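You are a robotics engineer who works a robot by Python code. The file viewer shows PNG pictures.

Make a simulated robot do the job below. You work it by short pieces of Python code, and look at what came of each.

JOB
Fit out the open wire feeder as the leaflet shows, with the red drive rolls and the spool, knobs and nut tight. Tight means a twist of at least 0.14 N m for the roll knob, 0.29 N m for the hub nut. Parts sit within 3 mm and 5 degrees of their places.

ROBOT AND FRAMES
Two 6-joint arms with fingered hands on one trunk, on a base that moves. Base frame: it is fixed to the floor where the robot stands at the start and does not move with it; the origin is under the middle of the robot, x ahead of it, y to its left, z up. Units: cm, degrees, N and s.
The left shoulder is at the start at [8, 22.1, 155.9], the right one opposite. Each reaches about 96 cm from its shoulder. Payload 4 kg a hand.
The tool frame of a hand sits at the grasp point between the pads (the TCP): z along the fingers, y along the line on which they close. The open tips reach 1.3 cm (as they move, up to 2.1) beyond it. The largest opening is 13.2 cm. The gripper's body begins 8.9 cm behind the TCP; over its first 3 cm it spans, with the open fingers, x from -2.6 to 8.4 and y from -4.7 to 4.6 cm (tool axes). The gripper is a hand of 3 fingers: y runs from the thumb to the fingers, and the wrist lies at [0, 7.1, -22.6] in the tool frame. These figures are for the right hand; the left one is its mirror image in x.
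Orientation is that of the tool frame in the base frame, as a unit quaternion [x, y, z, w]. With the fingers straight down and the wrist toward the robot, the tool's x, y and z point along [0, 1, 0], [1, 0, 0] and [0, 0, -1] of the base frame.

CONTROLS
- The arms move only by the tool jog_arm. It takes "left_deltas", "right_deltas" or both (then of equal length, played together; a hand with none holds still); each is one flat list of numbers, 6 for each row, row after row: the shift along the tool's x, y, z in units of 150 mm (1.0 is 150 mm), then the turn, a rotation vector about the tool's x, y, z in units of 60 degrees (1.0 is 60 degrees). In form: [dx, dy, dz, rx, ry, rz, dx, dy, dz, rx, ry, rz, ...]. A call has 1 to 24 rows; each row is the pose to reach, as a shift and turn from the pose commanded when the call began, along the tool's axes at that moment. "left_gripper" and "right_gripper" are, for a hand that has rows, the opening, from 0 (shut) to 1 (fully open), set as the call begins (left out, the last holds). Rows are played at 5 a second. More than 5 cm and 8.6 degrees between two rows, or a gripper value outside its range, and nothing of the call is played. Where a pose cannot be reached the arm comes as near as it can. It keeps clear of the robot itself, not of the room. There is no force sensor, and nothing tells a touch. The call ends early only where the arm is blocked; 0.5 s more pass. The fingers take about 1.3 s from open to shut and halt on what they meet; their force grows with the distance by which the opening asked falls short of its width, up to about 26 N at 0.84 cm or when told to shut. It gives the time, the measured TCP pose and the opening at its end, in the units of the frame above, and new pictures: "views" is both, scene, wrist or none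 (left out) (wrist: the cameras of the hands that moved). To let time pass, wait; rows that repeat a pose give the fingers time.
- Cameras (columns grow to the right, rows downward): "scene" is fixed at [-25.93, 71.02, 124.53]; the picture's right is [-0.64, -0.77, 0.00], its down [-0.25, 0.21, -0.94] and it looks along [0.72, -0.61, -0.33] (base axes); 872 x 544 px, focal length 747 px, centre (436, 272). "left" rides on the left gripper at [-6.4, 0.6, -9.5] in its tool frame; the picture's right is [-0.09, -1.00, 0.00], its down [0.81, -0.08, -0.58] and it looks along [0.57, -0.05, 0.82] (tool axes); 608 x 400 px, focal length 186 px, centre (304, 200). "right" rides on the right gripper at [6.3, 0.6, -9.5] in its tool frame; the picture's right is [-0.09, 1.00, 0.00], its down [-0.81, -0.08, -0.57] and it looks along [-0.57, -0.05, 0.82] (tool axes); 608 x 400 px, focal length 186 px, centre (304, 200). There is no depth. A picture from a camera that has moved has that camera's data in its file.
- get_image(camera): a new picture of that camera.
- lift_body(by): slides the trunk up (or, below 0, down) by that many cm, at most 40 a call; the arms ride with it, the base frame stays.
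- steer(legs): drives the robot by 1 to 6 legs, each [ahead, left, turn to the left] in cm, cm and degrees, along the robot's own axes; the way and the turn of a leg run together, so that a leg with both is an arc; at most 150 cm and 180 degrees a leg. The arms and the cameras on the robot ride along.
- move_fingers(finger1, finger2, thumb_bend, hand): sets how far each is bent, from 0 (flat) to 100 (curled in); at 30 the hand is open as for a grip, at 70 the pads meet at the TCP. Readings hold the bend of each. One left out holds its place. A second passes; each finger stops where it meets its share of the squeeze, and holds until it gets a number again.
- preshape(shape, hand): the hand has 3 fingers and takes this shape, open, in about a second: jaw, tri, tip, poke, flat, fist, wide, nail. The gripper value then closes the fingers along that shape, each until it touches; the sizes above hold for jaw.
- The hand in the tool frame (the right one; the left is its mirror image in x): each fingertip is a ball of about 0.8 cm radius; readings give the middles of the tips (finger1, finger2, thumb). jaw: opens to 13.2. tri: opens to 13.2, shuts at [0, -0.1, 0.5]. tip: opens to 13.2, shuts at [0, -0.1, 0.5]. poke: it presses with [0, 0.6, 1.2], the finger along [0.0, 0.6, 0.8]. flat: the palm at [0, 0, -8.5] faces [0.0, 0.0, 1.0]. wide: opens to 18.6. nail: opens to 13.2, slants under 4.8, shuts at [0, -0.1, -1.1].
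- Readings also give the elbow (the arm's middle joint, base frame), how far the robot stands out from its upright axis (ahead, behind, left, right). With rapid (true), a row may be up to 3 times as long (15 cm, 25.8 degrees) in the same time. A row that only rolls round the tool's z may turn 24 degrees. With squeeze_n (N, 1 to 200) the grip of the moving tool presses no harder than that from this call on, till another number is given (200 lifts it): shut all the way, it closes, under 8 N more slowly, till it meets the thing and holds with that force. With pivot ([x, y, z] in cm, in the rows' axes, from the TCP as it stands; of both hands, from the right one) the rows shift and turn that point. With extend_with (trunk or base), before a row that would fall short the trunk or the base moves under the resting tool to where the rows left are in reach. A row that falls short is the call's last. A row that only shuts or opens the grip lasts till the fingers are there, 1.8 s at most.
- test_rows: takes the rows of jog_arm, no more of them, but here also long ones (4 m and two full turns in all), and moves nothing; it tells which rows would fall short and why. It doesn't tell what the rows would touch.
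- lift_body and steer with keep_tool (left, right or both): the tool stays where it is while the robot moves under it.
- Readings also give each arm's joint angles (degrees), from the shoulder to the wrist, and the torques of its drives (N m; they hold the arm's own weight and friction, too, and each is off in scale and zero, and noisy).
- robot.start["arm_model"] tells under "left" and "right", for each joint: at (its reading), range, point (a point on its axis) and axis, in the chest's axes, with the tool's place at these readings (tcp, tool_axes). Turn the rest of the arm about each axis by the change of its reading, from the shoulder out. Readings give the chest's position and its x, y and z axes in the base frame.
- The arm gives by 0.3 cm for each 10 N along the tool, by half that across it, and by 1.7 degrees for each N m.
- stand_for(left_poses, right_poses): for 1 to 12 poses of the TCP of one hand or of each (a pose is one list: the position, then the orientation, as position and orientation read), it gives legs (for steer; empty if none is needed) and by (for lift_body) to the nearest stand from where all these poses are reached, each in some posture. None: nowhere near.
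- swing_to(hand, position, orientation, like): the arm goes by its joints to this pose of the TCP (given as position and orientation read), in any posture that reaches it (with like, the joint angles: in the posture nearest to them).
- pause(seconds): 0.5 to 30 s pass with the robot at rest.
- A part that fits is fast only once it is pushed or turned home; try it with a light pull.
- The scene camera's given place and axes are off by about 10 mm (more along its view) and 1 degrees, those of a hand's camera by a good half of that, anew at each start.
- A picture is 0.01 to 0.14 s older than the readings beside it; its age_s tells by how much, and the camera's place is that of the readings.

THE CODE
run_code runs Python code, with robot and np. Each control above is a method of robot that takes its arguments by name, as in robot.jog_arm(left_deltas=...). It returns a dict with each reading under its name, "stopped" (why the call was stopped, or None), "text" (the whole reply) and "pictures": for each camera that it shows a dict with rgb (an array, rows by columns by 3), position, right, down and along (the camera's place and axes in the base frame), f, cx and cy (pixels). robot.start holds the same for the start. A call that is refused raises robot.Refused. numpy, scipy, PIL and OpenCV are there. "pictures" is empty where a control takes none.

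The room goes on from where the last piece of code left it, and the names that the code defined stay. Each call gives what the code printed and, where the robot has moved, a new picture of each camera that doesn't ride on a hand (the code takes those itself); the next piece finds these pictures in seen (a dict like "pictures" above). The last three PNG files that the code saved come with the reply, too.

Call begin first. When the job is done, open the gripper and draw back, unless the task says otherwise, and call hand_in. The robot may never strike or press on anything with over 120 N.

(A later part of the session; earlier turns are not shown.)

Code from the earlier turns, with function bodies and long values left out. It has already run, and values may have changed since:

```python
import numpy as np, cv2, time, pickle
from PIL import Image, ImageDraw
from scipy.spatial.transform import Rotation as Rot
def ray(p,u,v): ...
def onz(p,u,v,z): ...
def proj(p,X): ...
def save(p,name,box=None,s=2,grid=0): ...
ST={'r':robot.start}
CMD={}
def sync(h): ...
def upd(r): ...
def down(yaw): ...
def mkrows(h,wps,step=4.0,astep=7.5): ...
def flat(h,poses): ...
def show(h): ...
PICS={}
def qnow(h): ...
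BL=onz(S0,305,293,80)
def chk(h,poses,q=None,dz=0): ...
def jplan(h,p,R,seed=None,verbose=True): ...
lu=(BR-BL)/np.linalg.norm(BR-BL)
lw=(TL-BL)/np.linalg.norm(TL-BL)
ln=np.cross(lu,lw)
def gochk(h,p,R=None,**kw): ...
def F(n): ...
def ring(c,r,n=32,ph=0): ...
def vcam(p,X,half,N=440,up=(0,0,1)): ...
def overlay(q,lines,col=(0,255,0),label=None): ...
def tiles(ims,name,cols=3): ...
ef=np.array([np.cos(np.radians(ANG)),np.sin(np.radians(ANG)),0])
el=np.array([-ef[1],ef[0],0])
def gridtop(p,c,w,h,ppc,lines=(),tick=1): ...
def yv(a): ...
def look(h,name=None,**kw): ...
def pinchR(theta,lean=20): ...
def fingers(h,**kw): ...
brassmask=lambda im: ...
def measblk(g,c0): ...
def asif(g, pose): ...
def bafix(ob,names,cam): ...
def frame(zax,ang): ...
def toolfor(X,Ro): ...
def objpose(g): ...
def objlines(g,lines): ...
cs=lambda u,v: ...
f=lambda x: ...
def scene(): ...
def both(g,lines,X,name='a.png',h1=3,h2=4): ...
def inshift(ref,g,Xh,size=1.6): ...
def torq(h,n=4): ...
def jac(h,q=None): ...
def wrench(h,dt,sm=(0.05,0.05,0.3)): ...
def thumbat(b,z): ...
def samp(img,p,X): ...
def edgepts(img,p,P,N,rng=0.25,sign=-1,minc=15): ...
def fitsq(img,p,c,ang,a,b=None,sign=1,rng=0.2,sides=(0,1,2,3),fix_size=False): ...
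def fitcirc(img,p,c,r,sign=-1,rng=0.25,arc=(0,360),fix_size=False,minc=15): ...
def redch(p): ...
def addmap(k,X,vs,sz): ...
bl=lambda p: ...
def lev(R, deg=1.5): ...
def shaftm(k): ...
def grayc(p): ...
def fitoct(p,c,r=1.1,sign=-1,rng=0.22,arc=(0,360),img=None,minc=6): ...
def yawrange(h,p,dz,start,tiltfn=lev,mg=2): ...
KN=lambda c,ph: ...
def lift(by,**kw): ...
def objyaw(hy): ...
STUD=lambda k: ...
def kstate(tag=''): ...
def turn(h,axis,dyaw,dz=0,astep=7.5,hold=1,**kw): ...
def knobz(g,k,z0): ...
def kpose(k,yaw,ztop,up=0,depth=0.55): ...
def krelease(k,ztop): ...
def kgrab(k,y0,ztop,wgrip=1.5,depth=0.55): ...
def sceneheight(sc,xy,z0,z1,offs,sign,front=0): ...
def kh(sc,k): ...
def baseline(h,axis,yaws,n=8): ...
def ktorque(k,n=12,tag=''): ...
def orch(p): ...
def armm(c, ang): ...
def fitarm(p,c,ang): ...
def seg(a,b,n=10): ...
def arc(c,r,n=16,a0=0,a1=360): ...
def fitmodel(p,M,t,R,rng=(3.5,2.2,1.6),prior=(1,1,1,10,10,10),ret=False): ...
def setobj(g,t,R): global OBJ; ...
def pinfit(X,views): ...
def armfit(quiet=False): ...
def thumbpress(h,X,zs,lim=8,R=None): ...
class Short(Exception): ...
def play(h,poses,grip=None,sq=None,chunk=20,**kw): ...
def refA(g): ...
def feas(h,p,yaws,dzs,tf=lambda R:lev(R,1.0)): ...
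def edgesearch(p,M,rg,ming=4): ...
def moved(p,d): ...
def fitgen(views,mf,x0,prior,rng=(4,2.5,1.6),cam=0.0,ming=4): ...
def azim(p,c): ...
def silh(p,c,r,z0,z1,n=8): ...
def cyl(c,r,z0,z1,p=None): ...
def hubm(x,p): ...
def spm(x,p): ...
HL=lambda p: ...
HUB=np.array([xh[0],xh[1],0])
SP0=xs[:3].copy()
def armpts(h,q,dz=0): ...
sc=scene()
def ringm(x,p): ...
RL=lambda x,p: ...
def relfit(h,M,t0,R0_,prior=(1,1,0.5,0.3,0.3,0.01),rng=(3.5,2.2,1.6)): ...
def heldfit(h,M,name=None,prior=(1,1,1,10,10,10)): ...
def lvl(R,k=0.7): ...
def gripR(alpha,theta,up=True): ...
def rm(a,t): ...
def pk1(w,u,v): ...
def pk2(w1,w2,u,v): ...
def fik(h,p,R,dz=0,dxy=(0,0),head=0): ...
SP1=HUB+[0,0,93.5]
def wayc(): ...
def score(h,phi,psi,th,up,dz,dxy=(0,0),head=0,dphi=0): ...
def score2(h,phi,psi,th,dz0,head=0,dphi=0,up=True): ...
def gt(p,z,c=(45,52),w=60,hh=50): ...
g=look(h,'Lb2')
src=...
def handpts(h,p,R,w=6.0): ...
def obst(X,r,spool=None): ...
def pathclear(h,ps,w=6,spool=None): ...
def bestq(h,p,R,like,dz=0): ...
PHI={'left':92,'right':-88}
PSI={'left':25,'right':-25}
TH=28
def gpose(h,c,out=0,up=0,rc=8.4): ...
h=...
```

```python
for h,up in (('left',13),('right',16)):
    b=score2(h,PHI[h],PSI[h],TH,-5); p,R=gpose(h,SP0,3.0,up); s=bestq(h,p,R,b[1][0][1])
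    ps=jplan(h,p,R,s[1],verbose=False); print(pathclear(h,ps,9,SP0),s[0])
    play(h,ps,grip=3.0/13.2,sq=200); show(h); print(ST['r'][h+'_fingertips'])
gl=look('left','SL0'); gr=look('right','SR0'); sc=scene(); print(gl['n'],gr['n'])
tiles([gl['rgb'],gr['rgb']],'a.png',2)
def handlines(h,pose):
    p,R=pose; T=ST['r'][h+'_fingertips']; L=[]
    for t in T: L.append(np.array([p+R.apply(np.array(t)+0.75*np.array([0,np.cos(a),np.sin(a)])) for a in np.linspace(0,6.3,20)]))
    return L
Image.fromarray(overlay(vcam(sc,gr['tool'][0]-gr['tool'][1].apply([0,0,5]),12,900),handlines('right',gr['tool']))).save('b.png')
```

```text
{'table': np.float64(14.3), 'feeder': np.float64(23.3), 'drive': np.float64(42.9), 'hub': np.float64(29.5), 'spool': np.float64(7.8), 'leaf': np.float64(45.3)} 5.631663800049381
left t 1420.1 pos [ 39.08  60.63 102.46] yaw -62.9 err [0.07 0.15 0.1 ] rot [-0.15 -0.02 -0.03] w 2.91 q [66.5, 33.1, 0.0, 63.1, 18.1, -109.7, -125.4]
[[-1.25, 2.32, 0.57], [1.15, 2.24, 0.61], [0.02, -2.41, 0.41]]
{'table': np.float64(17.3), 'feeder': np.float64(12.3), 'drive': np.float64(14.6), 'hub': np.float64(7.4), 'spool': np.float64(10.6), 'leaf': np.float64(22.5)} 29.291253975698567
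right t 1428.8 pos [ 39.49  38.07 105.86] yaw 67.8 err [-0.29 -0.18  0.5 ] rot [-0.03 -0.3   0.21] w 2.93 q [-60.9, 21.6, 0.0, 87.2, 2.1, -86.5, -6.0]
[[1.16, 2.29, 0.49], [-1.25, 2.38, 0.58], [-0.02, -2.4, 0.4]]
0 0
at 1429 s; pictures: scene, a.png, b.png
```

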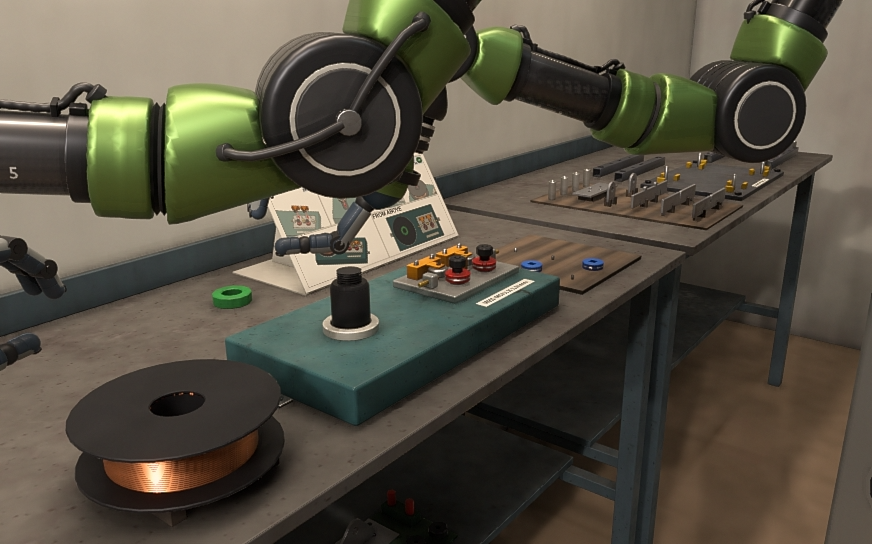

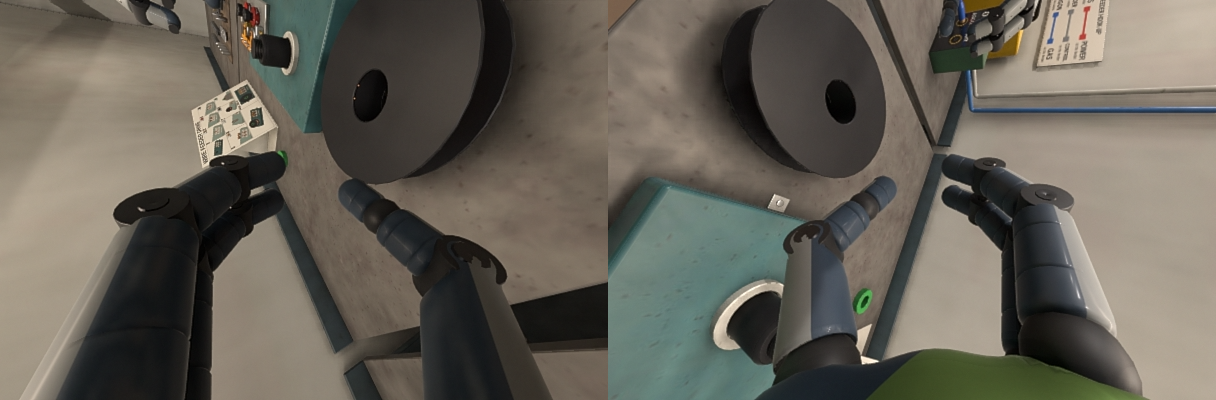

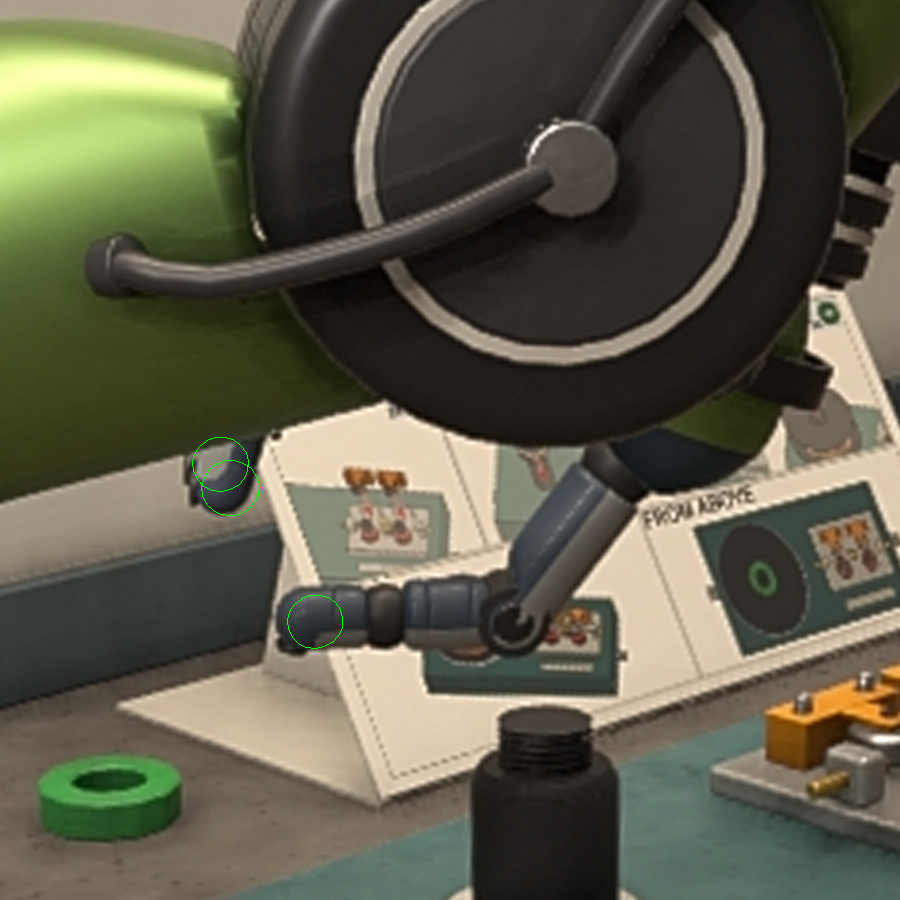

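```python
vc=vcam(sc,gr['tool'][0]-gr['tool'][1].apply([0,0,5]),12,900); T,Rt=gr['tool']
def onplane(p,u,v,T,n): o,d=ray(p,u,v); return o+d*((T-o)@n)/(d@n)
for nm,uv in (('tip',(312,620)),('j2',(385,617)),('kn',(513,620)),('base',(612,470)),('body low',(700,487)),('body2',(770,430))):
    print(nm,Rt.inv().apply(onplane(vc,*uv,T,Rt.apply([1,0,0]))-T))
src='''
def handpts(h,p,R,w=6.0):
    s=1 if h=='right' else -1; y=w/2+0.9; k=4.4+0.3*(y-2.4)
    L=[([1.2,y,0.5],0.8),([-1.2,y,0.5],0.8),([0,-y,0.4],0.85),([0,y+2,-3],2.4),([0,-(y+k)/2,-2.1],0.9),([0,-k,-4.6],1.0),([0,-(k+2.2)/2,-6.8],1.0),([0,4,-7],2.6),([s*6.8,0.6,-10],2.8),([s*4,0.6,-12],2.5),([0,0,-12],4.2),([0,2.5,-17],4.5),([0,7.1,-22.6],7.5)]
    return p+R.apply([l[0] for l in L]),np.array([l[1] for l in L])
'''
open('lib18.py','w').write(src); exec(src)
THS={'left':28,'right':28}
def gpose(h,c,out=0,up=0,rc=8.4,dphi=0):
    ph=PHI[h]+dphi; R=gripR(ph+180+PSI[h],THS[h]); return np.array(c)+rc*yv(ph)+[0,0,-0.15+up]-out*yv(ph+180+PSI[h]),R
for phi,psr,thr in ((92,-25,28),(92,-30,33),(86,-30,33),(82,-30,33)):
    PHI={'left':phi,'right':phi-180}; PSI={'left':30,'right':psr}; THS={'left':28,'right':thr}
    print(phi,psr,thr,[round(score2(h,PHI[h],PSI[h],THS[h],-6)[0]) for h in PHI])
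    for c in (SP0,SP1): print('   ',[ {k:float(v) for k,v in pathclear('right',[gpose('right',c,o,0.4)],3.0).items() if k in('feeder','drive')} for o in (0,2.8)])
```

```text
tip [ 0.   -2.31  0.45]
j2 [-0.   -3.23 -1.29]
kn [-0.   -5.07 -4.28]
base [-0.   -2.68 -8.56]
body low [ -0.    -4.31 -10.45]
body2 [ -0.    -3.85 -12.85]
92 -25 28 [15, 35]
    [{'feeder': 2.1, 'drive': 18.1}, {'feeder': 0.2, 'drive': 17.1}]
    [{'feeder': 3.6, 'drive': -0.8}, {'feeder': 3.6, 'drive': -0.6}]
92 -30 33 [15, 30]
    [{'feeder': 2.5, 'drive': 20.5}, {'feeder': 0.9, 'drive': 19.6}]
    [{'feeder': 3.7, 'drive': -0.1}, {'feeder': 3.7, 'drive': -0.1}]
86 -30 33 [15, 31]
    [{'feeder': 3.1, 'drive': 22.1}, {'feeder': 1.6, 'drive': 21.6}]
    [{'feeder': 3.7, 'drive': 1.2}, {'feeder': 3.7, 'drive': 1.3}]
82 -30 33 [15, 31]
    [{'feeder': 3.6, 'drive': 23.4}, {'feeder': 2.5, 'drive': 23.0}]
    [{'feeder': 3.7, 'drive': 2.2}, {'feeder': 3.7, 'drive': 2.2}]
at 1429 s; pictures: none, as the robot has not moved
```

```python
PHI={'left':86,'right':-94}; PSI={'left':30,'right':-30}; THS={'left':30,'right':33}
print([round(score2(h,PHI[h],PSI[h],THS[h],-6)[0]) for h in PHI])
lift(-6)
for h in ('left','right'):
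    p,R=gpose(h,SP0,3.0,6); ps=mkrows(h,[(p,R)],1.5,4); print(chk(h,ps),pathclear(h,ps,3,SP0)); play(h,ps); show(h)
SPE=np.vstack([arc([0,0,0],9.9,72),arc([0,0,0],2.63,30)])
SPM=[ring([0,0,0],9.9,64),ring([0,0,0],2.63,32),ring([0,0,-5.5],9.9,64)]
def spfit(h,t0,R0_=Rot.identity(),prior=(1,1,1,0.3,0.3,0.01),name=None):
    g=look(h,name); X=t0+R0_.apply(SPE[:,:3]); uv=proj(g,X)
    ok=(uv[:,0]>5)&(uv[:,0]<603)&(uv[:,1]>5)&(uv[:,1]<395)
    t,R,inf=fitmodel(g,SPE[ok],t0,R0_,rng=(5,2.5,1.6),prior=prior); return g,t,R,inf
out=[]
for h in ('left','right'):
    g,t,R,inf=spfit(h,SP0); print(h,t,t-SP0,inf); out+=[overlay(g,[t+L for L in SPM[:2]])]
tiles(out,'a.png',2)
```

```text
[15, 31]
[0.15, 0.36, 142.84] [-68.1, 15.9]
(np.float64(0.0), np.float64(7.8), array([  64.,   33.,    0.,   62.,   16., -107., -125.])) {'table': np.float64(10.2), 'feeder': np.float64(26.4), 'drive': np.float64(49.2), 'hub': np.float64(33.4), 'spool': np.float64(3.2), 'leaf': np.float64(56.9)}
left t 1430.8 pos [39.99 60.51 95.33] yaw -63.9 err [ 0.06  0.02 -0.03] rot [-0.21 -0.09  0.04] w 2.91 q [64.9, 33.3, 0.0, 61.8, 16.5, -107.4, -125.6]
(np.float64(0.0), np.float64(28.7), array([-65.,  24.,   0.,  79.,  -3., -85.,   9.])) {'table': np.float64(10.3), 'feeder': np.float64(6.5), 'drive': np.float64(22.2), 'hub': np.float64(12.1), 'spool': np.float64(3.3), 'leaf': np.float64(44.4)}
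right t 1432.3 pos [38.28 38.67 95.15] yaw 56.3 err [-0.12  0.13 -0.21] rot [ 0.26 -0.35  0.11] w 2.93 q [-65.7, 23.2, 0.0, 78.9, -3.0, -84.9, 9.3]
left [40.74 49.47 89.41] [ 0.07  0.06 -0.1 ] (76, 0.29)
right [40.66 49.44 89.46] [ 0.    0.03 -0.05] (78, 0.15)
at 1432 s; pictures: scene, a.png
```

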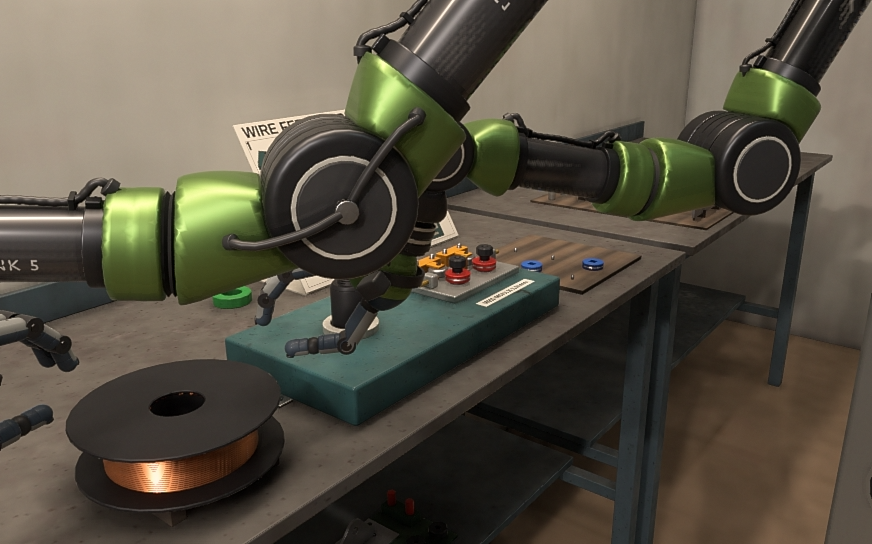

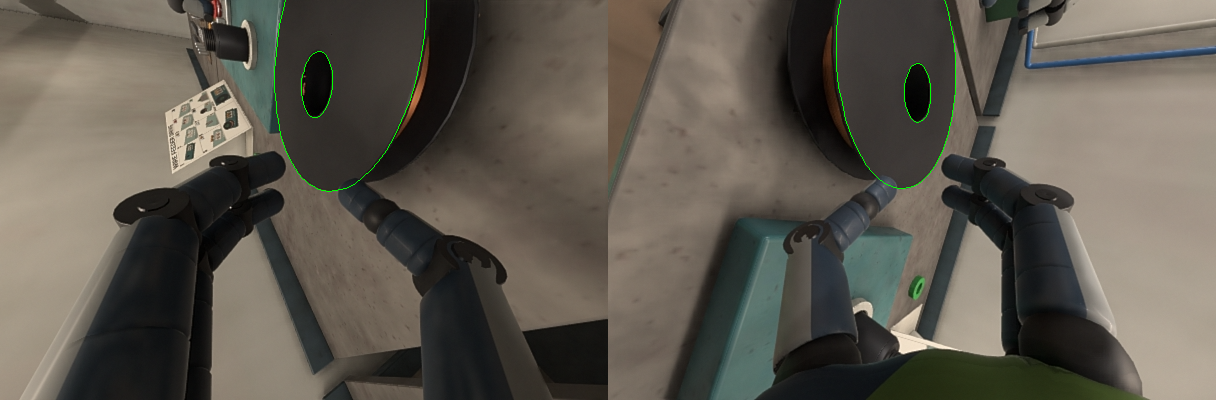

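```python
src='''
def play2(PS,gl=None,gr=None,sq=None,chunk=20,**kw):
    n=len(PS['left']); assert n==len(PS['right'])
    for i in range(0,n,chunk):
        a={h+'_deltas':flat(h,PS[h][i:i+chunk]) for h in PS}
        if i==0:
            if gl is not None: a['left_gripper']=float(gl)
            if gr is not None: a['right_gripper']=float(gr)
            if sq is not None: a['squeeze_n']=sq
        r=upd(robot.jog_arm(**a,**kw)); bad=[l for l in r['text'].split('\\n') if 'out of reach' in l]
        if r['stopped'] or bad:
            sync('left'); sync('right'); raise Short(str(r['stopped'])+' '+' '.join(bad))
        for h in PS: p,R=PS[h][i:i+chunk][-1]; CMD[h]=(np.array(p,float),R)
    return r
def lin2(T,n,hold=0,ease=False):
    PS={}; u=np.arange(1,n+1)/n
    if ease: u=(1-np.cos(np.pi*u))/2
    for h in ('left','right'):
        p0,R_=CMD[h]; p,R=T.get(h,CMD[h]); rv=(R_.inv()*R).as_rotvec()
        PS[h]=[(p0+(np.array(p)-p0)*s,R_*Rot.from_rotvec(rv*s)) for s in u]; PS[h]+=[PS[h][-1]]*hold
    return PS
def torq2(n=4):
    T={'left':[],'right':[]}
    for i in range(n):
        r=upd(robot.pause(seconds=0.5))
        for h in T: T[h].append(r[h+'_joint torques'])
    return {h:np.mean(T[h],0) for h in T}
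def wr2(b,n=3,sm=(0.2,0.2,0.2)):
    t=torq2(n); return {h:wrench(h,t[h]-b[h],sm) for h in t}
HH=('left','right')
'''
open('lib19.py','w').write(src); exec(src)
T={h:gpose(h,SP0,3.0,0.4) for h in HH}; PS=lin2(T,8,1)
print([chk(h,PS[h]) for h in HH])
play2(PS); [show(h) for h in HH]
out=[]; sc=scene()
for h in HH:
    g,t,R,inf=spfit(h,SP0); print(h,t-SP0,inf,'tool-target',g['tool'][0]-t-(T[h][0]-SP0)); out+=[overlay(g,[t+L for L in SPM[:2]])]
tiles(out,'a.png',2)
Image.fromarray(vcam(sc,SP0-[0,0,1],17,1000)['rgb'][200:800]).save('b.png')
```

```text
[(np.float64(0.0), np.float64(9.0), array([  64.,   35.,    0.,   50.,   16.,  -97., -128.])), (np.float64(0.0), np.float64(30.7), array([-65.,  23.,   0.,  70.,  -3., -76.,   9.]))]
left t 1434.6 pos [40.   60.33 89.74] yaw -63.9 err [ 0.07 -0.16 -0.02] rot [-0.21 -0.09  0.04] w 2.91 q [64.8, 34.5, 0.0, 50.4, 15.9, -97.4, -128.5]
right t 1434.6 pos [38.43 38.77 89.6 ] yaw 56.5 err [ 0.03  0.23 -0.16] rot [ 0.22 -0.29  0.29] w 2.93 q [-65.6, 23.4, 0.0, 69.3, -3.0, -75.4, 9.7]
left [-0.02  0.02 -0.08] (59, 0.19) tool-target [ 0.06 -0.12  0.07]
right [ 0.   -0.15 -0.06] (73, 0.45) tool-target [ 0.05  0.35 -0.15]
at 1435 s; pictures: scene, a.png, b.png
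```

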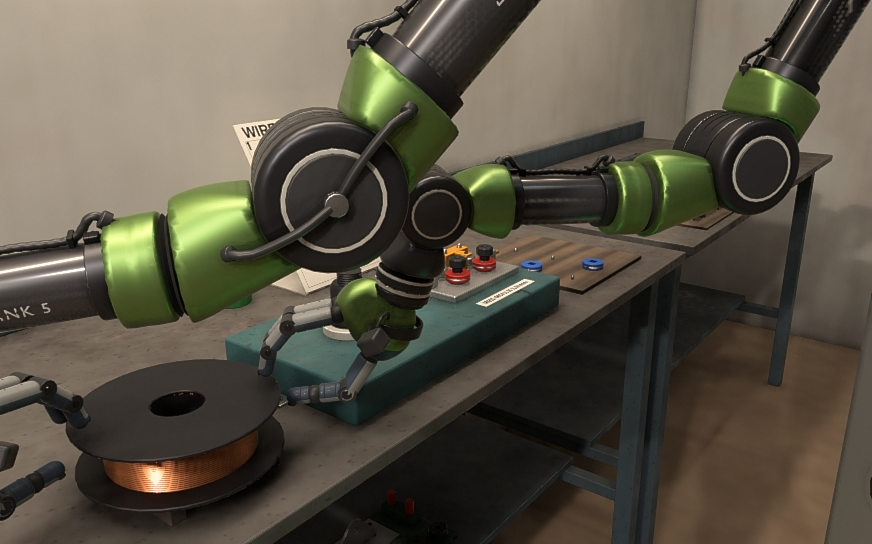

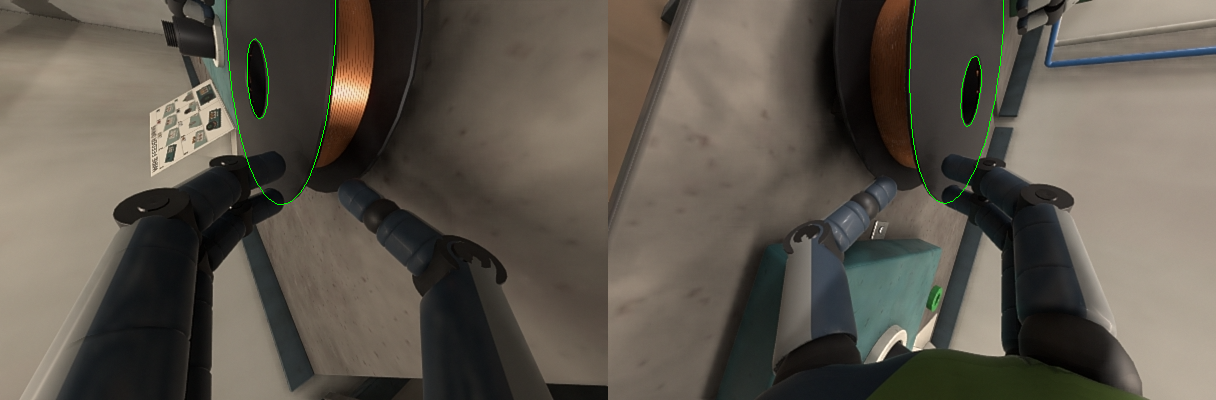

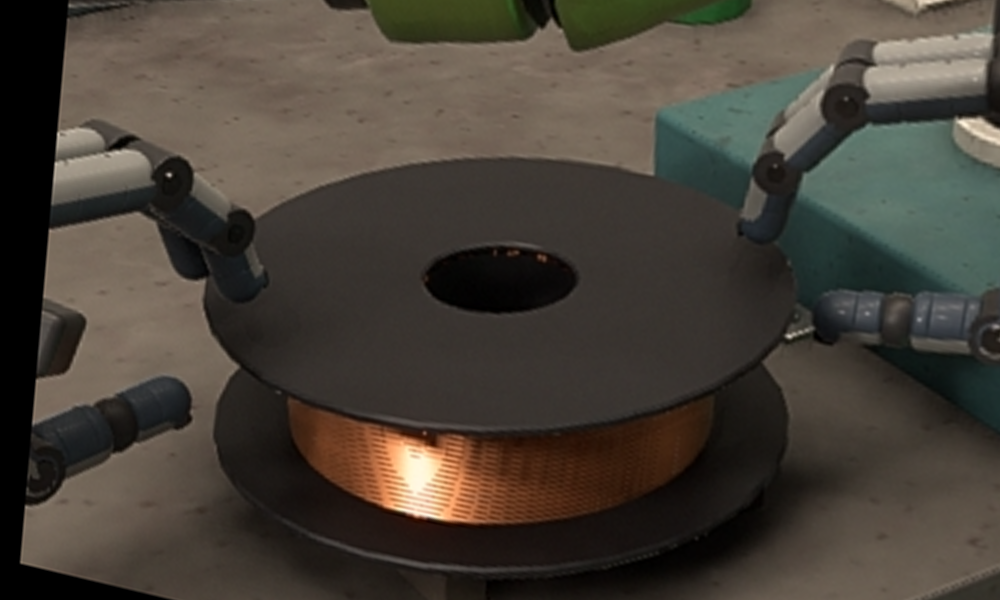

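```python
OF2={'left':np.array([0.06,-0.10,0.05]),'right':np.array([0.03,0.25,-0.15])}
def tgt(c,out=0,up=0.3,dphi=0): 
    return {h:(gpose(h,c,out,up,dphi=dphi)[0]-OF2[h],gpose(h,c,out,up,dphi=dphi)[1]) for h in HH}
play2(lin2(tgt(SP0,0),6,1)); B0=torq2(6)
for h in HH:
    g,t,R,inf=spfit(h,SP0); print(h,t-SP0,inf,'tool-target',g['tool'][0]-t-(gpose(h,SP0,0,0.3)[0]-SP0))
for w_ in (1.5,0.9):
    r=play2(lin2({},1),w_/13.2,w_/13.2,sq=200); print(w_,[r[h+'_gripper_width'] for h in HH],wr2(B0,2))
out=[]; sc=scene()
for h in HH:
    g,t,R,inf=spfit(h,SP0); print(h,t-SP0,inf,[ (g['tool'][0]+g['tool'][1].apply(v)-t).round(2).tolist() for v in ST['r'][h+'_fingertips']]); out+=[vcam(g,g['tool'][0],5,500)['rgb']]
tiles(out,'a.png',2)
Image.fromarray(vcam(sc,SP0-[0,0,1],17,1000)['rgb'][200:800]).save('b.png')
```

```text
left [ 0.18  0.07 -0.09] (66, 0.35) tool-target [-0.08  0.18  0.02]
right [ 0.08 -0.14 -0.06] (71, 0.27) tool-target [ 0.06 -0.08  0.1 ]
1.5 [1.44, 1.54] {'left': array([-0.33, -0.21,  0.18,  0.08, -0.04,  0.03]), 'right': array([ 1.04,  2.57, -2.51, -0.19, -0.03, -0.08])}
0.9 [0.86, 1.08] {'left': array([-0.29, -0.66,  0.39,  0.19,  0.01,  0.06]), 'right': array([ 0.32,  0.74,  4.07, -0.05, -0.02,  0.02])}
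left [ 0.17  0.05 -0.08] (66, 0.39) [[-0.09, 7.16, 0.94], [2.1, 8.14, 1.07], [0.41, 8.8, -1.35]]
right [ 0.   -0.05 -0.06] (64, 0.36) [[-1.1, -7.19, 0.66], [0.89, -8.55, 0.73], [-0.81, -8.89, -1.16]]
at 1444 s; pictures: scene, a.png, b.png
```

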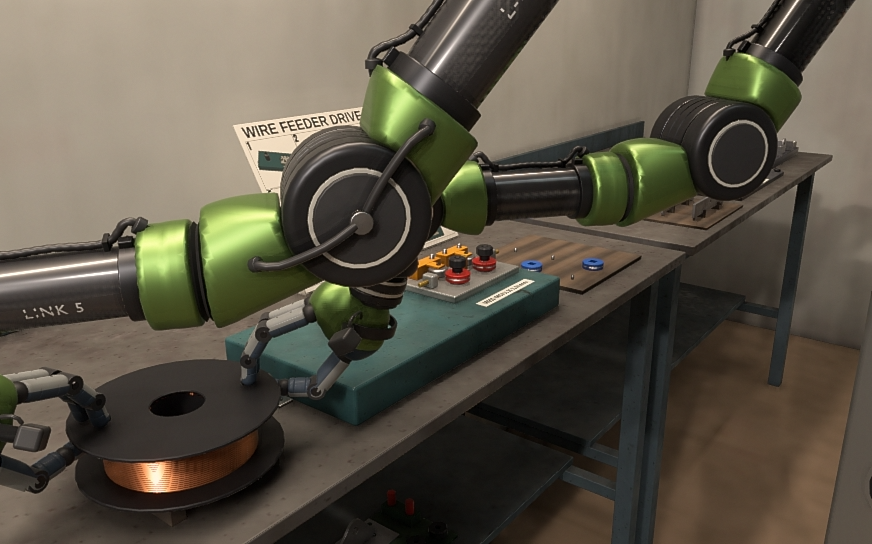

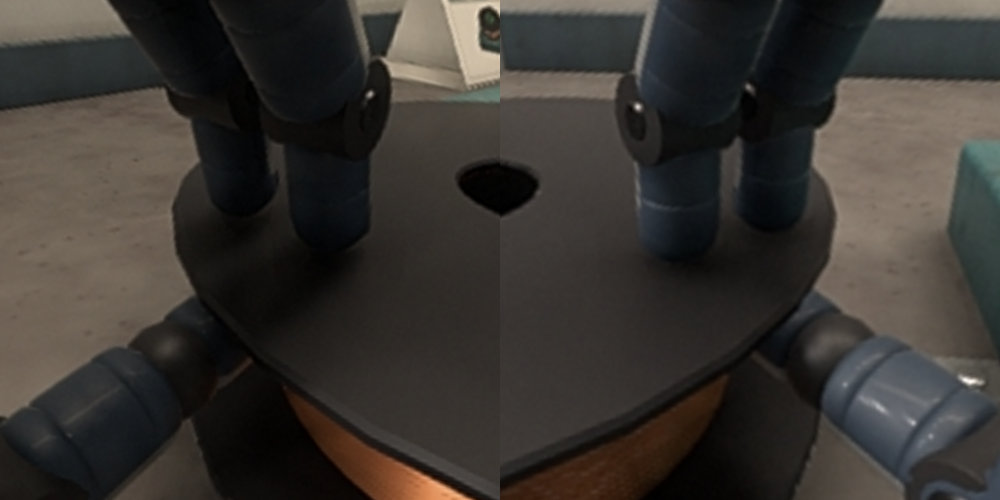

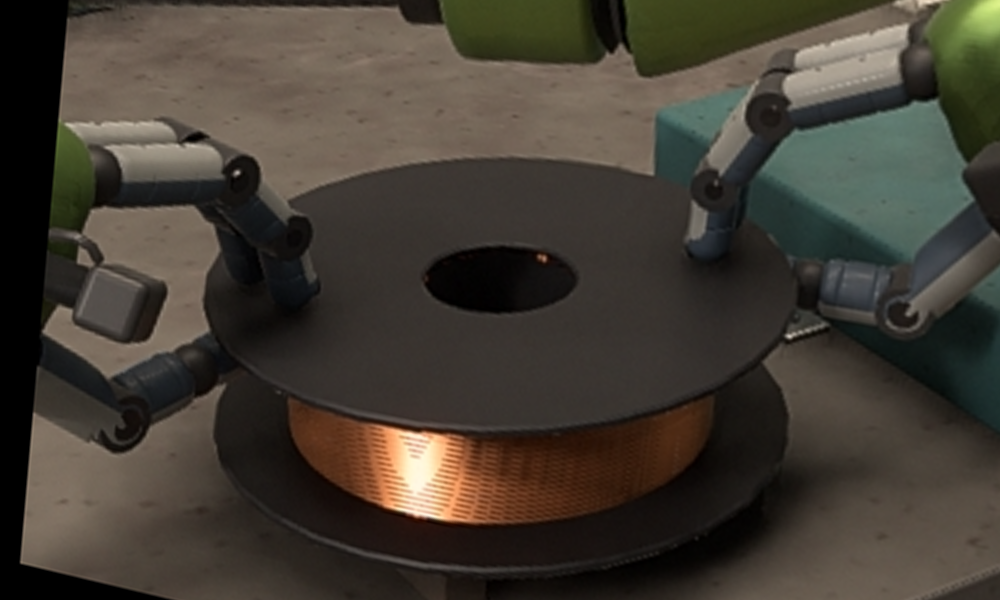

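```python
play2(lin2({},1),2.2/13.2,2.2/13.2)
T={h:(CMD[h][0]-0.42*yv(PHI[h])+([0,0,-0.03] if h=='left' else [0,0,0.05]),CMD[h][1]) for h in HH}
play2(lin2(T,2,1)); print('free?',wr2(B0,3)); B0=torq2(8)
for w_ in (1.1,0.6,0.15):
    r=play2(lin2({},1),w_/13.2,w_/13.2,sq=200); print(w_,[r[h+'_gripper_width'] for h in HH],wr2(B0,2))
out=[]; sc=scene()
def tipsrel(h,g,t): return [ (g['tool'][0]+g['tool'][1].apply(v)-t).round(2).tolist() for v in ST['r'][h+'_fingertips']]
for h in HH:
    g,t,R,inf=spfit(h,SP0); print(h,t-SP0,inf,tipsrel(h,g,t),ST['r'][h+'_fingertips']); out+=[vcam(g,g['tool'][0],5,500)['rgb']]
tiles(out,'a.png',2)
Image.fromarray(vcam(sc,SP0-[0,0,1],17,1000)['rgb'][200:800]).save('b.png')
```

```text
free? {'left': array([-0.3 , -0.28,  0.44,  0.09, -0.03,  0.06]), 'right': array([ 0.42,  0.59,  0.2 , -0.14,  0.11,  0.03])}
1.1 [1.07, 1.07] {'left': array([-0.41, -0.6 ,  0.14,  0.11, -0.09,  0.14]), 'right': array([-0.8 , -0.22,  1.28, -0.01, -0.19, -0.07])}
0.6 [0.67, 0.79] {'left': array([-0.16, -0.91,  2.41,  0.24, -0.08,  0.11]), 'right': array([ 2.01,  3.26,  5.02, -0.09,  0.07, -0.01])}
0.15 [0.65, 0.86] {'left': array([-0.92,  1.06,  3.46,  0.51,  0.14,  0.1 ]), 'right': array([ 0.8 ,  2.93,  7.01, -0.59,  0.22, -0.17])}
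left [ 0.12  0.05 -0.18] (65, 0.29) [[-0.25, 6.83, 0.63], [1.95, 7.91, 0.66], [0.42, 8.25, -0.91]] [[-1.22, 0.8, 0.42], [1.23, 0.82, 0.4], [0.0, -1.02, 0.32]]
right [ 0.03  0.01 -0.03] (71, 0.39) [[-1.08, -6.75, 0.6], [0.98, -8.07, 0.54], [-0.72, -8.31, -0.99]] [[1.21, 0.69, 0.31], [-1.24, 0.66, 0.4], [0.05, -1.24, 0.23]]
at 1460 s; pictures: scene, a.png, b.png
```

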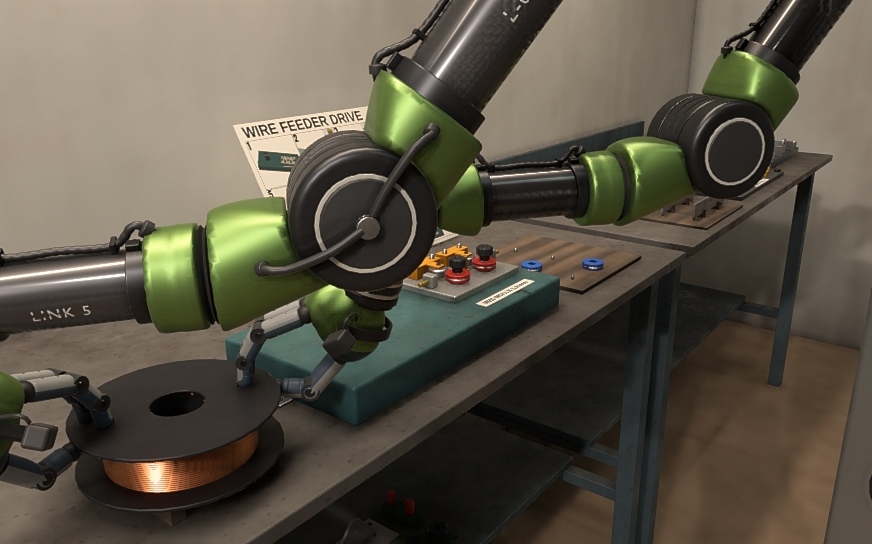

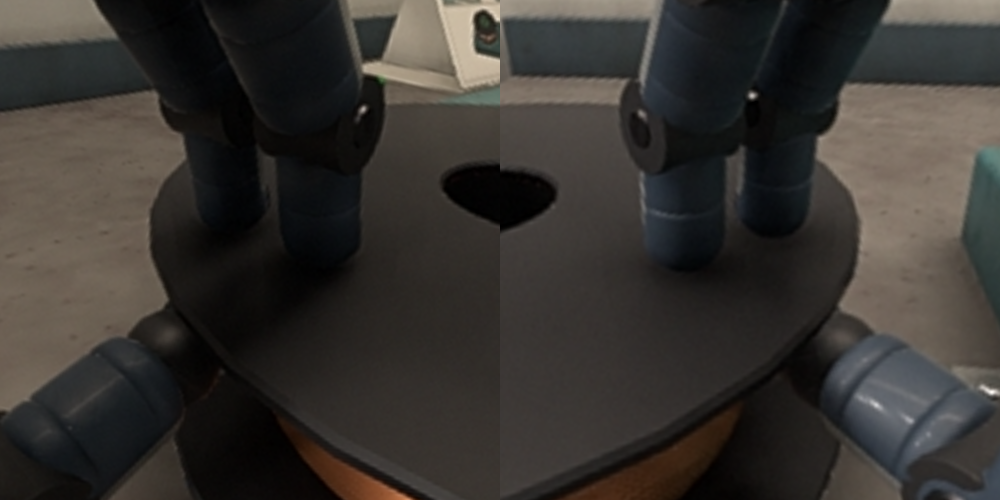

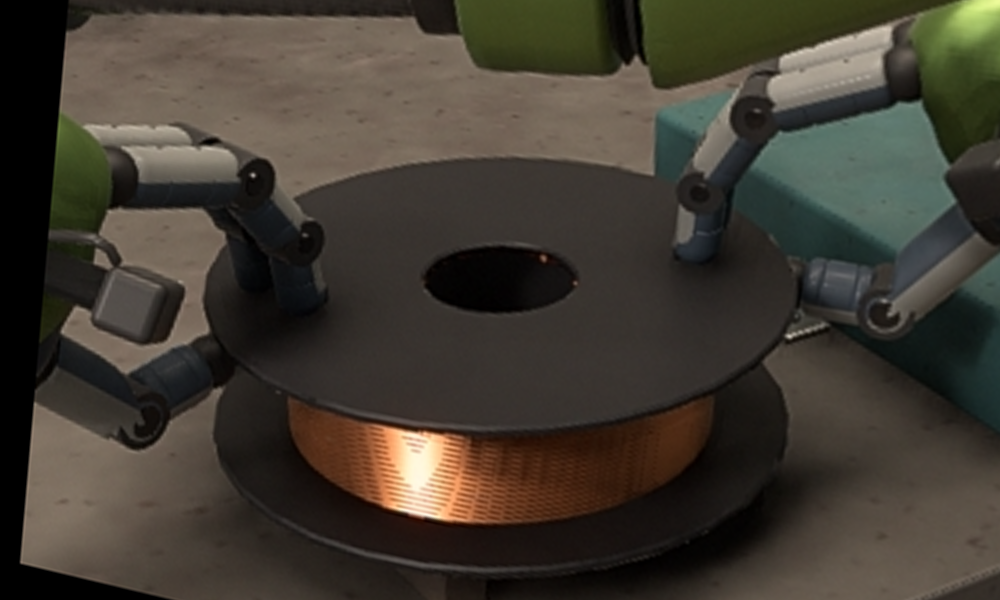

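```python
def spE(p,c):
    a,D=azim(p,c); return np.vstack([arc([0,0,0],9.9,72),arc([0,0,0],2.63,30),arc([0,0,-5.5],9.9,24,a-60,a+60)])
def spscene(t0,R0_,prior=(1,1,1,5,5,0.01),rng=(6,3,1.8)):
    sc=scene(); t,R,inf=fitmodel(sc,spE(sc,t0),t0,R0_,rng=rng,prior=prior); return sc,t,R,inf
sc,ts0,Rs0,inf=spscene(SP0,Rot.identity()); print(ts0-SP0,Rs0.as_rotvec(degrees=True),inf)
ts,Rs=ts0,Rs0
def up2(d,n=2,hold=1): return play2(lin2({h:(CMD[h][0]+np.array(d,float),CMD[h][1]) for h in HH},n,hold))
for i,dz in enumerate((0.3,0.3,0.4,0.5)):
    up2([0,0,dz]); W=wr2(B0,3)
    sc,ts,Rs,inf=spscene(ts+[0,0,dz*0.6],Rs); print(i,'spool',ts-ts0,Rs.as_rotvec(degrees=True),inf,[ST['r'][h+'_gripper_width'] for h in HH]); print('   ',W['left'],W['right'])
    if max(W[h][2] for h in HH)>24: break
print([ST['r'][h+'_fingertips'] for h in HH])
Image.fromarray(overlay(vcam(sc,SP0-[0,0,1],17,1000),[ts+Rs.apply(L) for L in SPM])[200:800]).save('b.png')
```

```text
[ 0.07  0.02 -0.21] [-0.49  0.38 -0.  ] (119, 0.51)
0 spool [-0.01  0.1   0.2 ] [-0.92  1.58  0.  ] (114, 0.41) [0.59, 0.89]
    [-0.06 -0.32  9.43  0.55 -0.27  0.24] [ 0.31  0.31  8.46 -0.29  0.11  0.01]
1 spool [-0.17  0.06  0.44] [-1.06  3.03  0.01] (120, 0.53) [0.58, 0.81]
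    [-0.14 -1.97 10.68  0.65 -0.45  0.32] [ 0.35  1.53  9.05 -0.32  0.22  0.07]
2 spool [-0.1   0.1   0.73] [-1.26  4.54  0.02] (117, 0.47) [0.62, 0.79]
    [-0.08 -2.34 13.13  0.73 -0.58  0.39] [ 0.9   3.59  8.19 -0.46  0.14 -0.01]
3 spool [-0.21  0.13  1.56] [-1.19  4.73  0.03] (116, 0.41) [0.62, 0.78]
    [-0.67 -0.3  14.17  1.11 -0.41  0.43] [ 0.82  1.1   8.4  -0.56  0.14 -0.05]
[[[-1.21, 0.8, 0.4], [1.21, 0.6, 0.44], [0.0, -1.12, 0.33]], [[1.19, 0.71, 0.36], [-1.23, 0.61, 0.39], [0.05, -1.24, 0.23]]]
at 1470 s; pictures: scene, b.png
```

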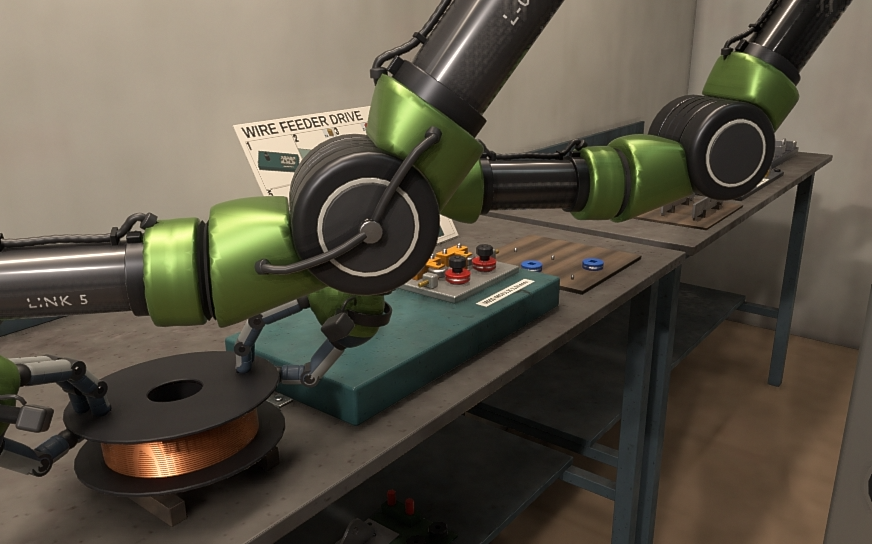

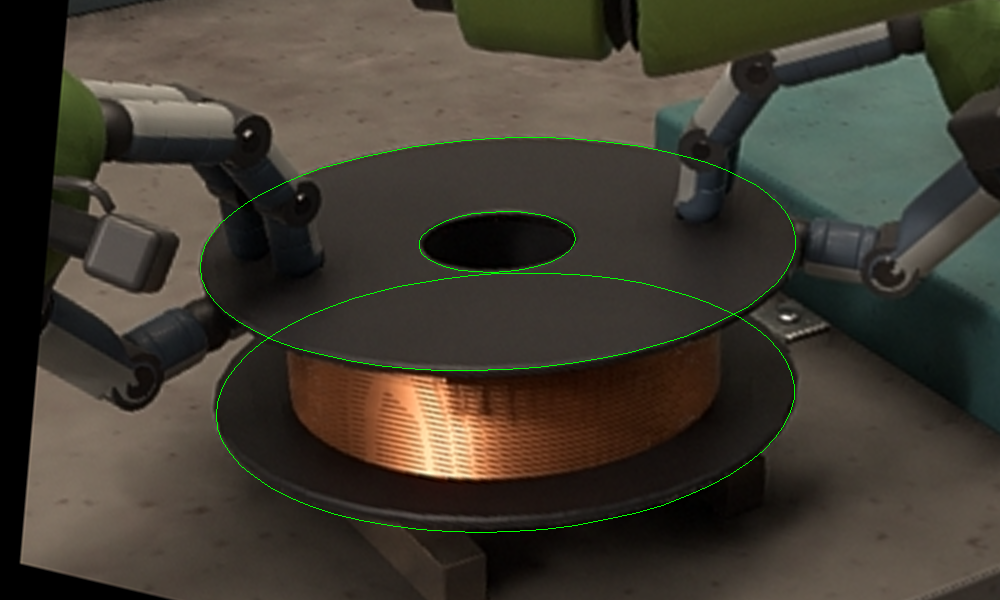

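```python
for dz in (0.5,0.4,0.3,0.3):
    up2([0,0,-dz]); W=wr2(B0,2); print(W['left'][:3],W['right'][:3])
sc,ts,Rs,inf=spscene(ts0,Rs0); print('spool',ts-ts0,Rs.as_rotvec(degrees=True),inf)
play2(lin2({},1),2.0/13.2,2.0/13.2); print(wr2(B0,2))
C={}
for h in HH:
    g,t,R,inf=spfit(h,SP0); print(h,t-SP0,inf,tipsrel(h,g,t)); C[h]=(t,g['tool'][0]-CMD[h][0])
sc,ts,Rs,inf=spscene(ts0,Rs0); print('spool',ts-ts0,Rs.as_rotvec(degrees=True),inf)
PHI={'left':80,'right':-88}; PSI={'left':24,'right':-24}
for h in HH:
    print(h,[ (round(o[0]),o[1].round(0).tolist()) for o in [bestq(h,*gpose(h,c,0,0.3,8.0,dp),qnow(h),dz) for c,dz,dp in ((SP0,0,0),(SP0+[0,0,12],12,0),(SP1+[0,0,8],12,-8),(SP1,4,-8))]])
print(pathclear('right',[gpose('right',SP0,0,0.3,8.0)],2)); print(pathclear('right',[gpose('right',SP1,o,0.3,8.0,-8) for o in (0,3)],3))
```

```text
[-0.35 -1.31 13.74] [0.47 2.56 7.23]
[-0.39 -0.54 14.74] [-0.02 -0.1   8.35]
[ 0.08 -0.24 11.72] [ 0.36 -0.57  6.25]
[0.15 0.59 5.54] [-0.15  0.51  7.79]
spool [-0.35 -0.06  0.18] [-0.63  1.28  0.  ] (116, 0.49)
{'left': array([-0.36, -0.38,  0.5 ,  0.13, -0.04,  0.07]), 'right': array([ 0.55,  1.87, -1.45, -0.07,  0.01, -0.05])}
left [-0.17 -0.06 -0.13] (67, 0.34) [[0.19, 6.39, 1.31], [2.36, 7.4, 1.46], [0.45, 8.52, -1.7]]
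right [-0.26 -0.09 -0.04] (71, 0.3) [[-0.6, -6.14, 1.54], [1.3, -7.52, 1.57], [-0.84, -8.6, -1.42]]
spool [-0.02 -0.16 -0.14] [-0.37  0.2  -0.  ] (117, 0.43)
left [(18, [59.0, 36.0, 0.0, 47.0, 14.0, -97.0, -135.0]), (18, [59.0, 36.0, 0.0, 47.0, 14.0, -97.0, -135.0]), (13, [30.0, 17.0, 0.0, 78.0, 19.0, -102.0, -111.0]), (13, [30.0, 17.0, 0.0, 78.0, 19.0, -102.0, -111.0])]
right [(43, [-61.0, 30.0, 0.0, 58.0, 2.0, -72.0, -8.0]), (43, [-61.0, 30.0, 0.0, 58.0, 2.0, -72.0, -8.0]), (31, [-36.0, 4.0, 0.0, 95.0, 7.0, -84.0, -24.0]), (31, [-36.0, 4.0, 0.0, 95.0, 7.0, -84.0, -24.0])]
{'table': np.float64(5.0), 'feeder': np.float64(2.6), 'drive': np.float64(19.6), 'hub': np.float64(8.5), 'leaf': np.float64(40.3)}
{'table': np.float64(8.6), 'feeder': np.float64(3.6), 'drive': np.float64(1.1), 'hub': np.float64(2.7), 'leaf': np.float64(28.1)}
at 1481 s; pictures: scene
```

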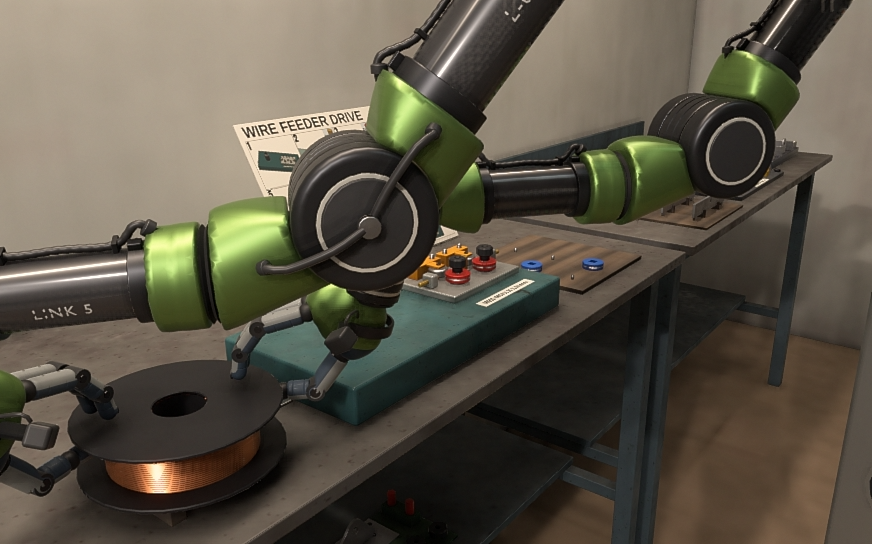

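```python
SPa=SP0+[-0.21,-0.08,-0.08]
THS={'left':28,'right':28}
OF2={h:C[h][1]-(C[h][0]-SPa) for h in HH}; print(OF2)
def tgt(c,out=0,up=0.25,dphi=0,rc=8.05): 
    return {h:(gpose(h,c,out,up,rc,dphi)[0]-OF2[h],gpose(h,c,out,up,rc,dphi)[1]) for h in HH}
PS=lin2(tgt(SPa),6,1); print([chk(h,PS[h]) for h in HH],pathclear('right',PS['right'],2.4))
play2(PS,2.4/13.2,2.4/13.2); B0=torq2(8)
for h in HH:
    g,t,R,inf=spfit(h,SPa); e=g['tool'][0]-t-(gpose(h,SPa,0,0.25,8.05)[0]-SPa); print(h,t-SPa,inf,'tool-target',e,tipsrel(h,g,t))
for w_ in (1.1,0.6,0.0):
    r=play2(lin2({},1),w_/13.2,w_/13.2,sq=200); print(w_,[r[h+'_gripper_width'] for h in HH],wr2(B0,2))
for h in HH:
    g,t,R,inf=spfit(h,SPa); print(h,t-SPa,inf,tipsrel(h,g,t))
sc,ts0,Rs0,inf=spscene(ts0,Rs0); ts,Rs=ts0,Rs0; print(ts0-SP0,Rs0.as_rotvec(degrees=True))
for i,dz in enumerate((0.4,0.5,0.6)):
    up2([0,0,dz]); W=wr2(B0,3)
    sc,ts,Rs,inf=spscene(ts+[0,0,dz*0.7],Rs); print(i,'spool',ts-ts0,Rs.as_rotvec(degrees=True),inf,[ST['r'][h+'_gripper_width'] for h in HH]); print('   ',W['left'],W['right'])
print([ST['r'][h+'_fingertips'] for h in HH])
Image.fromarray(overlay(vcam(sc,SP0-[0,0,1],17,1000),[ts+Rs.apply(L) for L in SPM])[200:800]).save('b.png')
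```

```text
{'left': array([ 0.  , -0.08,  0.01]), 'right': array([-0.09,  0.17, -0.05])}
[(np.float64(0.0), np.float64(15.9), array([  60.,   38.,    0.,   43.,   15.,  -97., -136.])), (np.float64(0.0), np.float64(43.0), array([-61.,  27.,   0.,  61.,   3., -66.,  -8.]))] {'table': np.float64(4.7), 'feeder': np.float64(2.1), 'drive': np.float64(17.9), 'hub': np.float64(8.3), 'leaf': np.float64(39.9)}
left [-0.02  0.   -0.08] (72, 0.36) tool-target [0.07 0.03 0.07] [[0.66, 6.29, 1.7], [2.97, 6.82, 1.66], [1.28, 8.56, -1.88]]
right [-0.1  -0.14  0.07] (78, 0.42) tool-target [ 0.18  0.1  -0.05] [[-0.18, -6.19, 1.57], [2.09, -7.09, 1.6], [0.17, -8.46, -1.98]]
1.1 [1.27, 0.95] {'left': array([ 0.09, -0.12,  0.08,  0.04,  0.02, -0.02]), 'right': array([ 0.47, -0.22, -0.42,  0.12,  0.03,  0.09])}
0.6 [0.77, 0.78] {'left': array([ 0.5 ,  0.26,  2.9 , -0.03, -0.08, -0.01]), 'right': array([ 0.52, -0.09, -0.26,  0.11,  0.08,  0.13])}
0.0 [0.67, 0.71] {'left': array([-0.37,  0.45,  4.04,  0.35, -0.01,  0.06]), 'right': array([-0.66, -2.83,  0.48,  0.11,  0.12,  0.1 ])}
left [ 0.14  0.02 -0.09] (69, 0.47) [[0.47, 6.99, 0.61], [2.81, 7.53, 0.56], [1.46, 8.11, -0.89]]
right [-0.07 -0.18 -0.01] (74, 0.51) [[-0.39, -6.85, 0.49], [1.83, -7.69, 0.55], [0.36, -8.09, -0.95]]
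[-0.05 -0.14 -0.29] [-0.45  0.27 -0.  ]
0 spool [ 0.13 -0.11 -0.07] [-0.41  0.26 -0.  ] (118, 0.52) [0.65, 0.64]
    [-0.33  1.3  12.05  0.76 -0.3   0.23] [ 0.51 -3.78  3.78 -0.    0.21  0.15]
1 spool [ 0.01 -0.13  0.21] [ 0.81 -0.63 -0.  ] (120, 0.46) [0.65, 0.65]
    [-0.09  1.19 14.2   0.96 -0.33  0.34] [ 0.76 -2.57  8.41 -0.09  0.18  0.13]
2 spool [ 0.04 -0.15  0.96] [ 0.78 -0.7  -0.  ] (123, 0.43) [0.61, 0.64]
    [-0.11  1.92 14.44  0.97 -0.29  0.29] [ 0.04 -3.49  9.13 -0.12  0.1  -0.  ]
[[[-1.2, 0.59, 0.3], [1.15, 0.8, 0.4], [0.02, -1.16, 0.32]], [[1.19, 0.72, 0.3], [-1.18, 0.67, 0.45], [-0.01, -1.1, 0.29]]]
at 1501 s; pictures: scene, b.png
```

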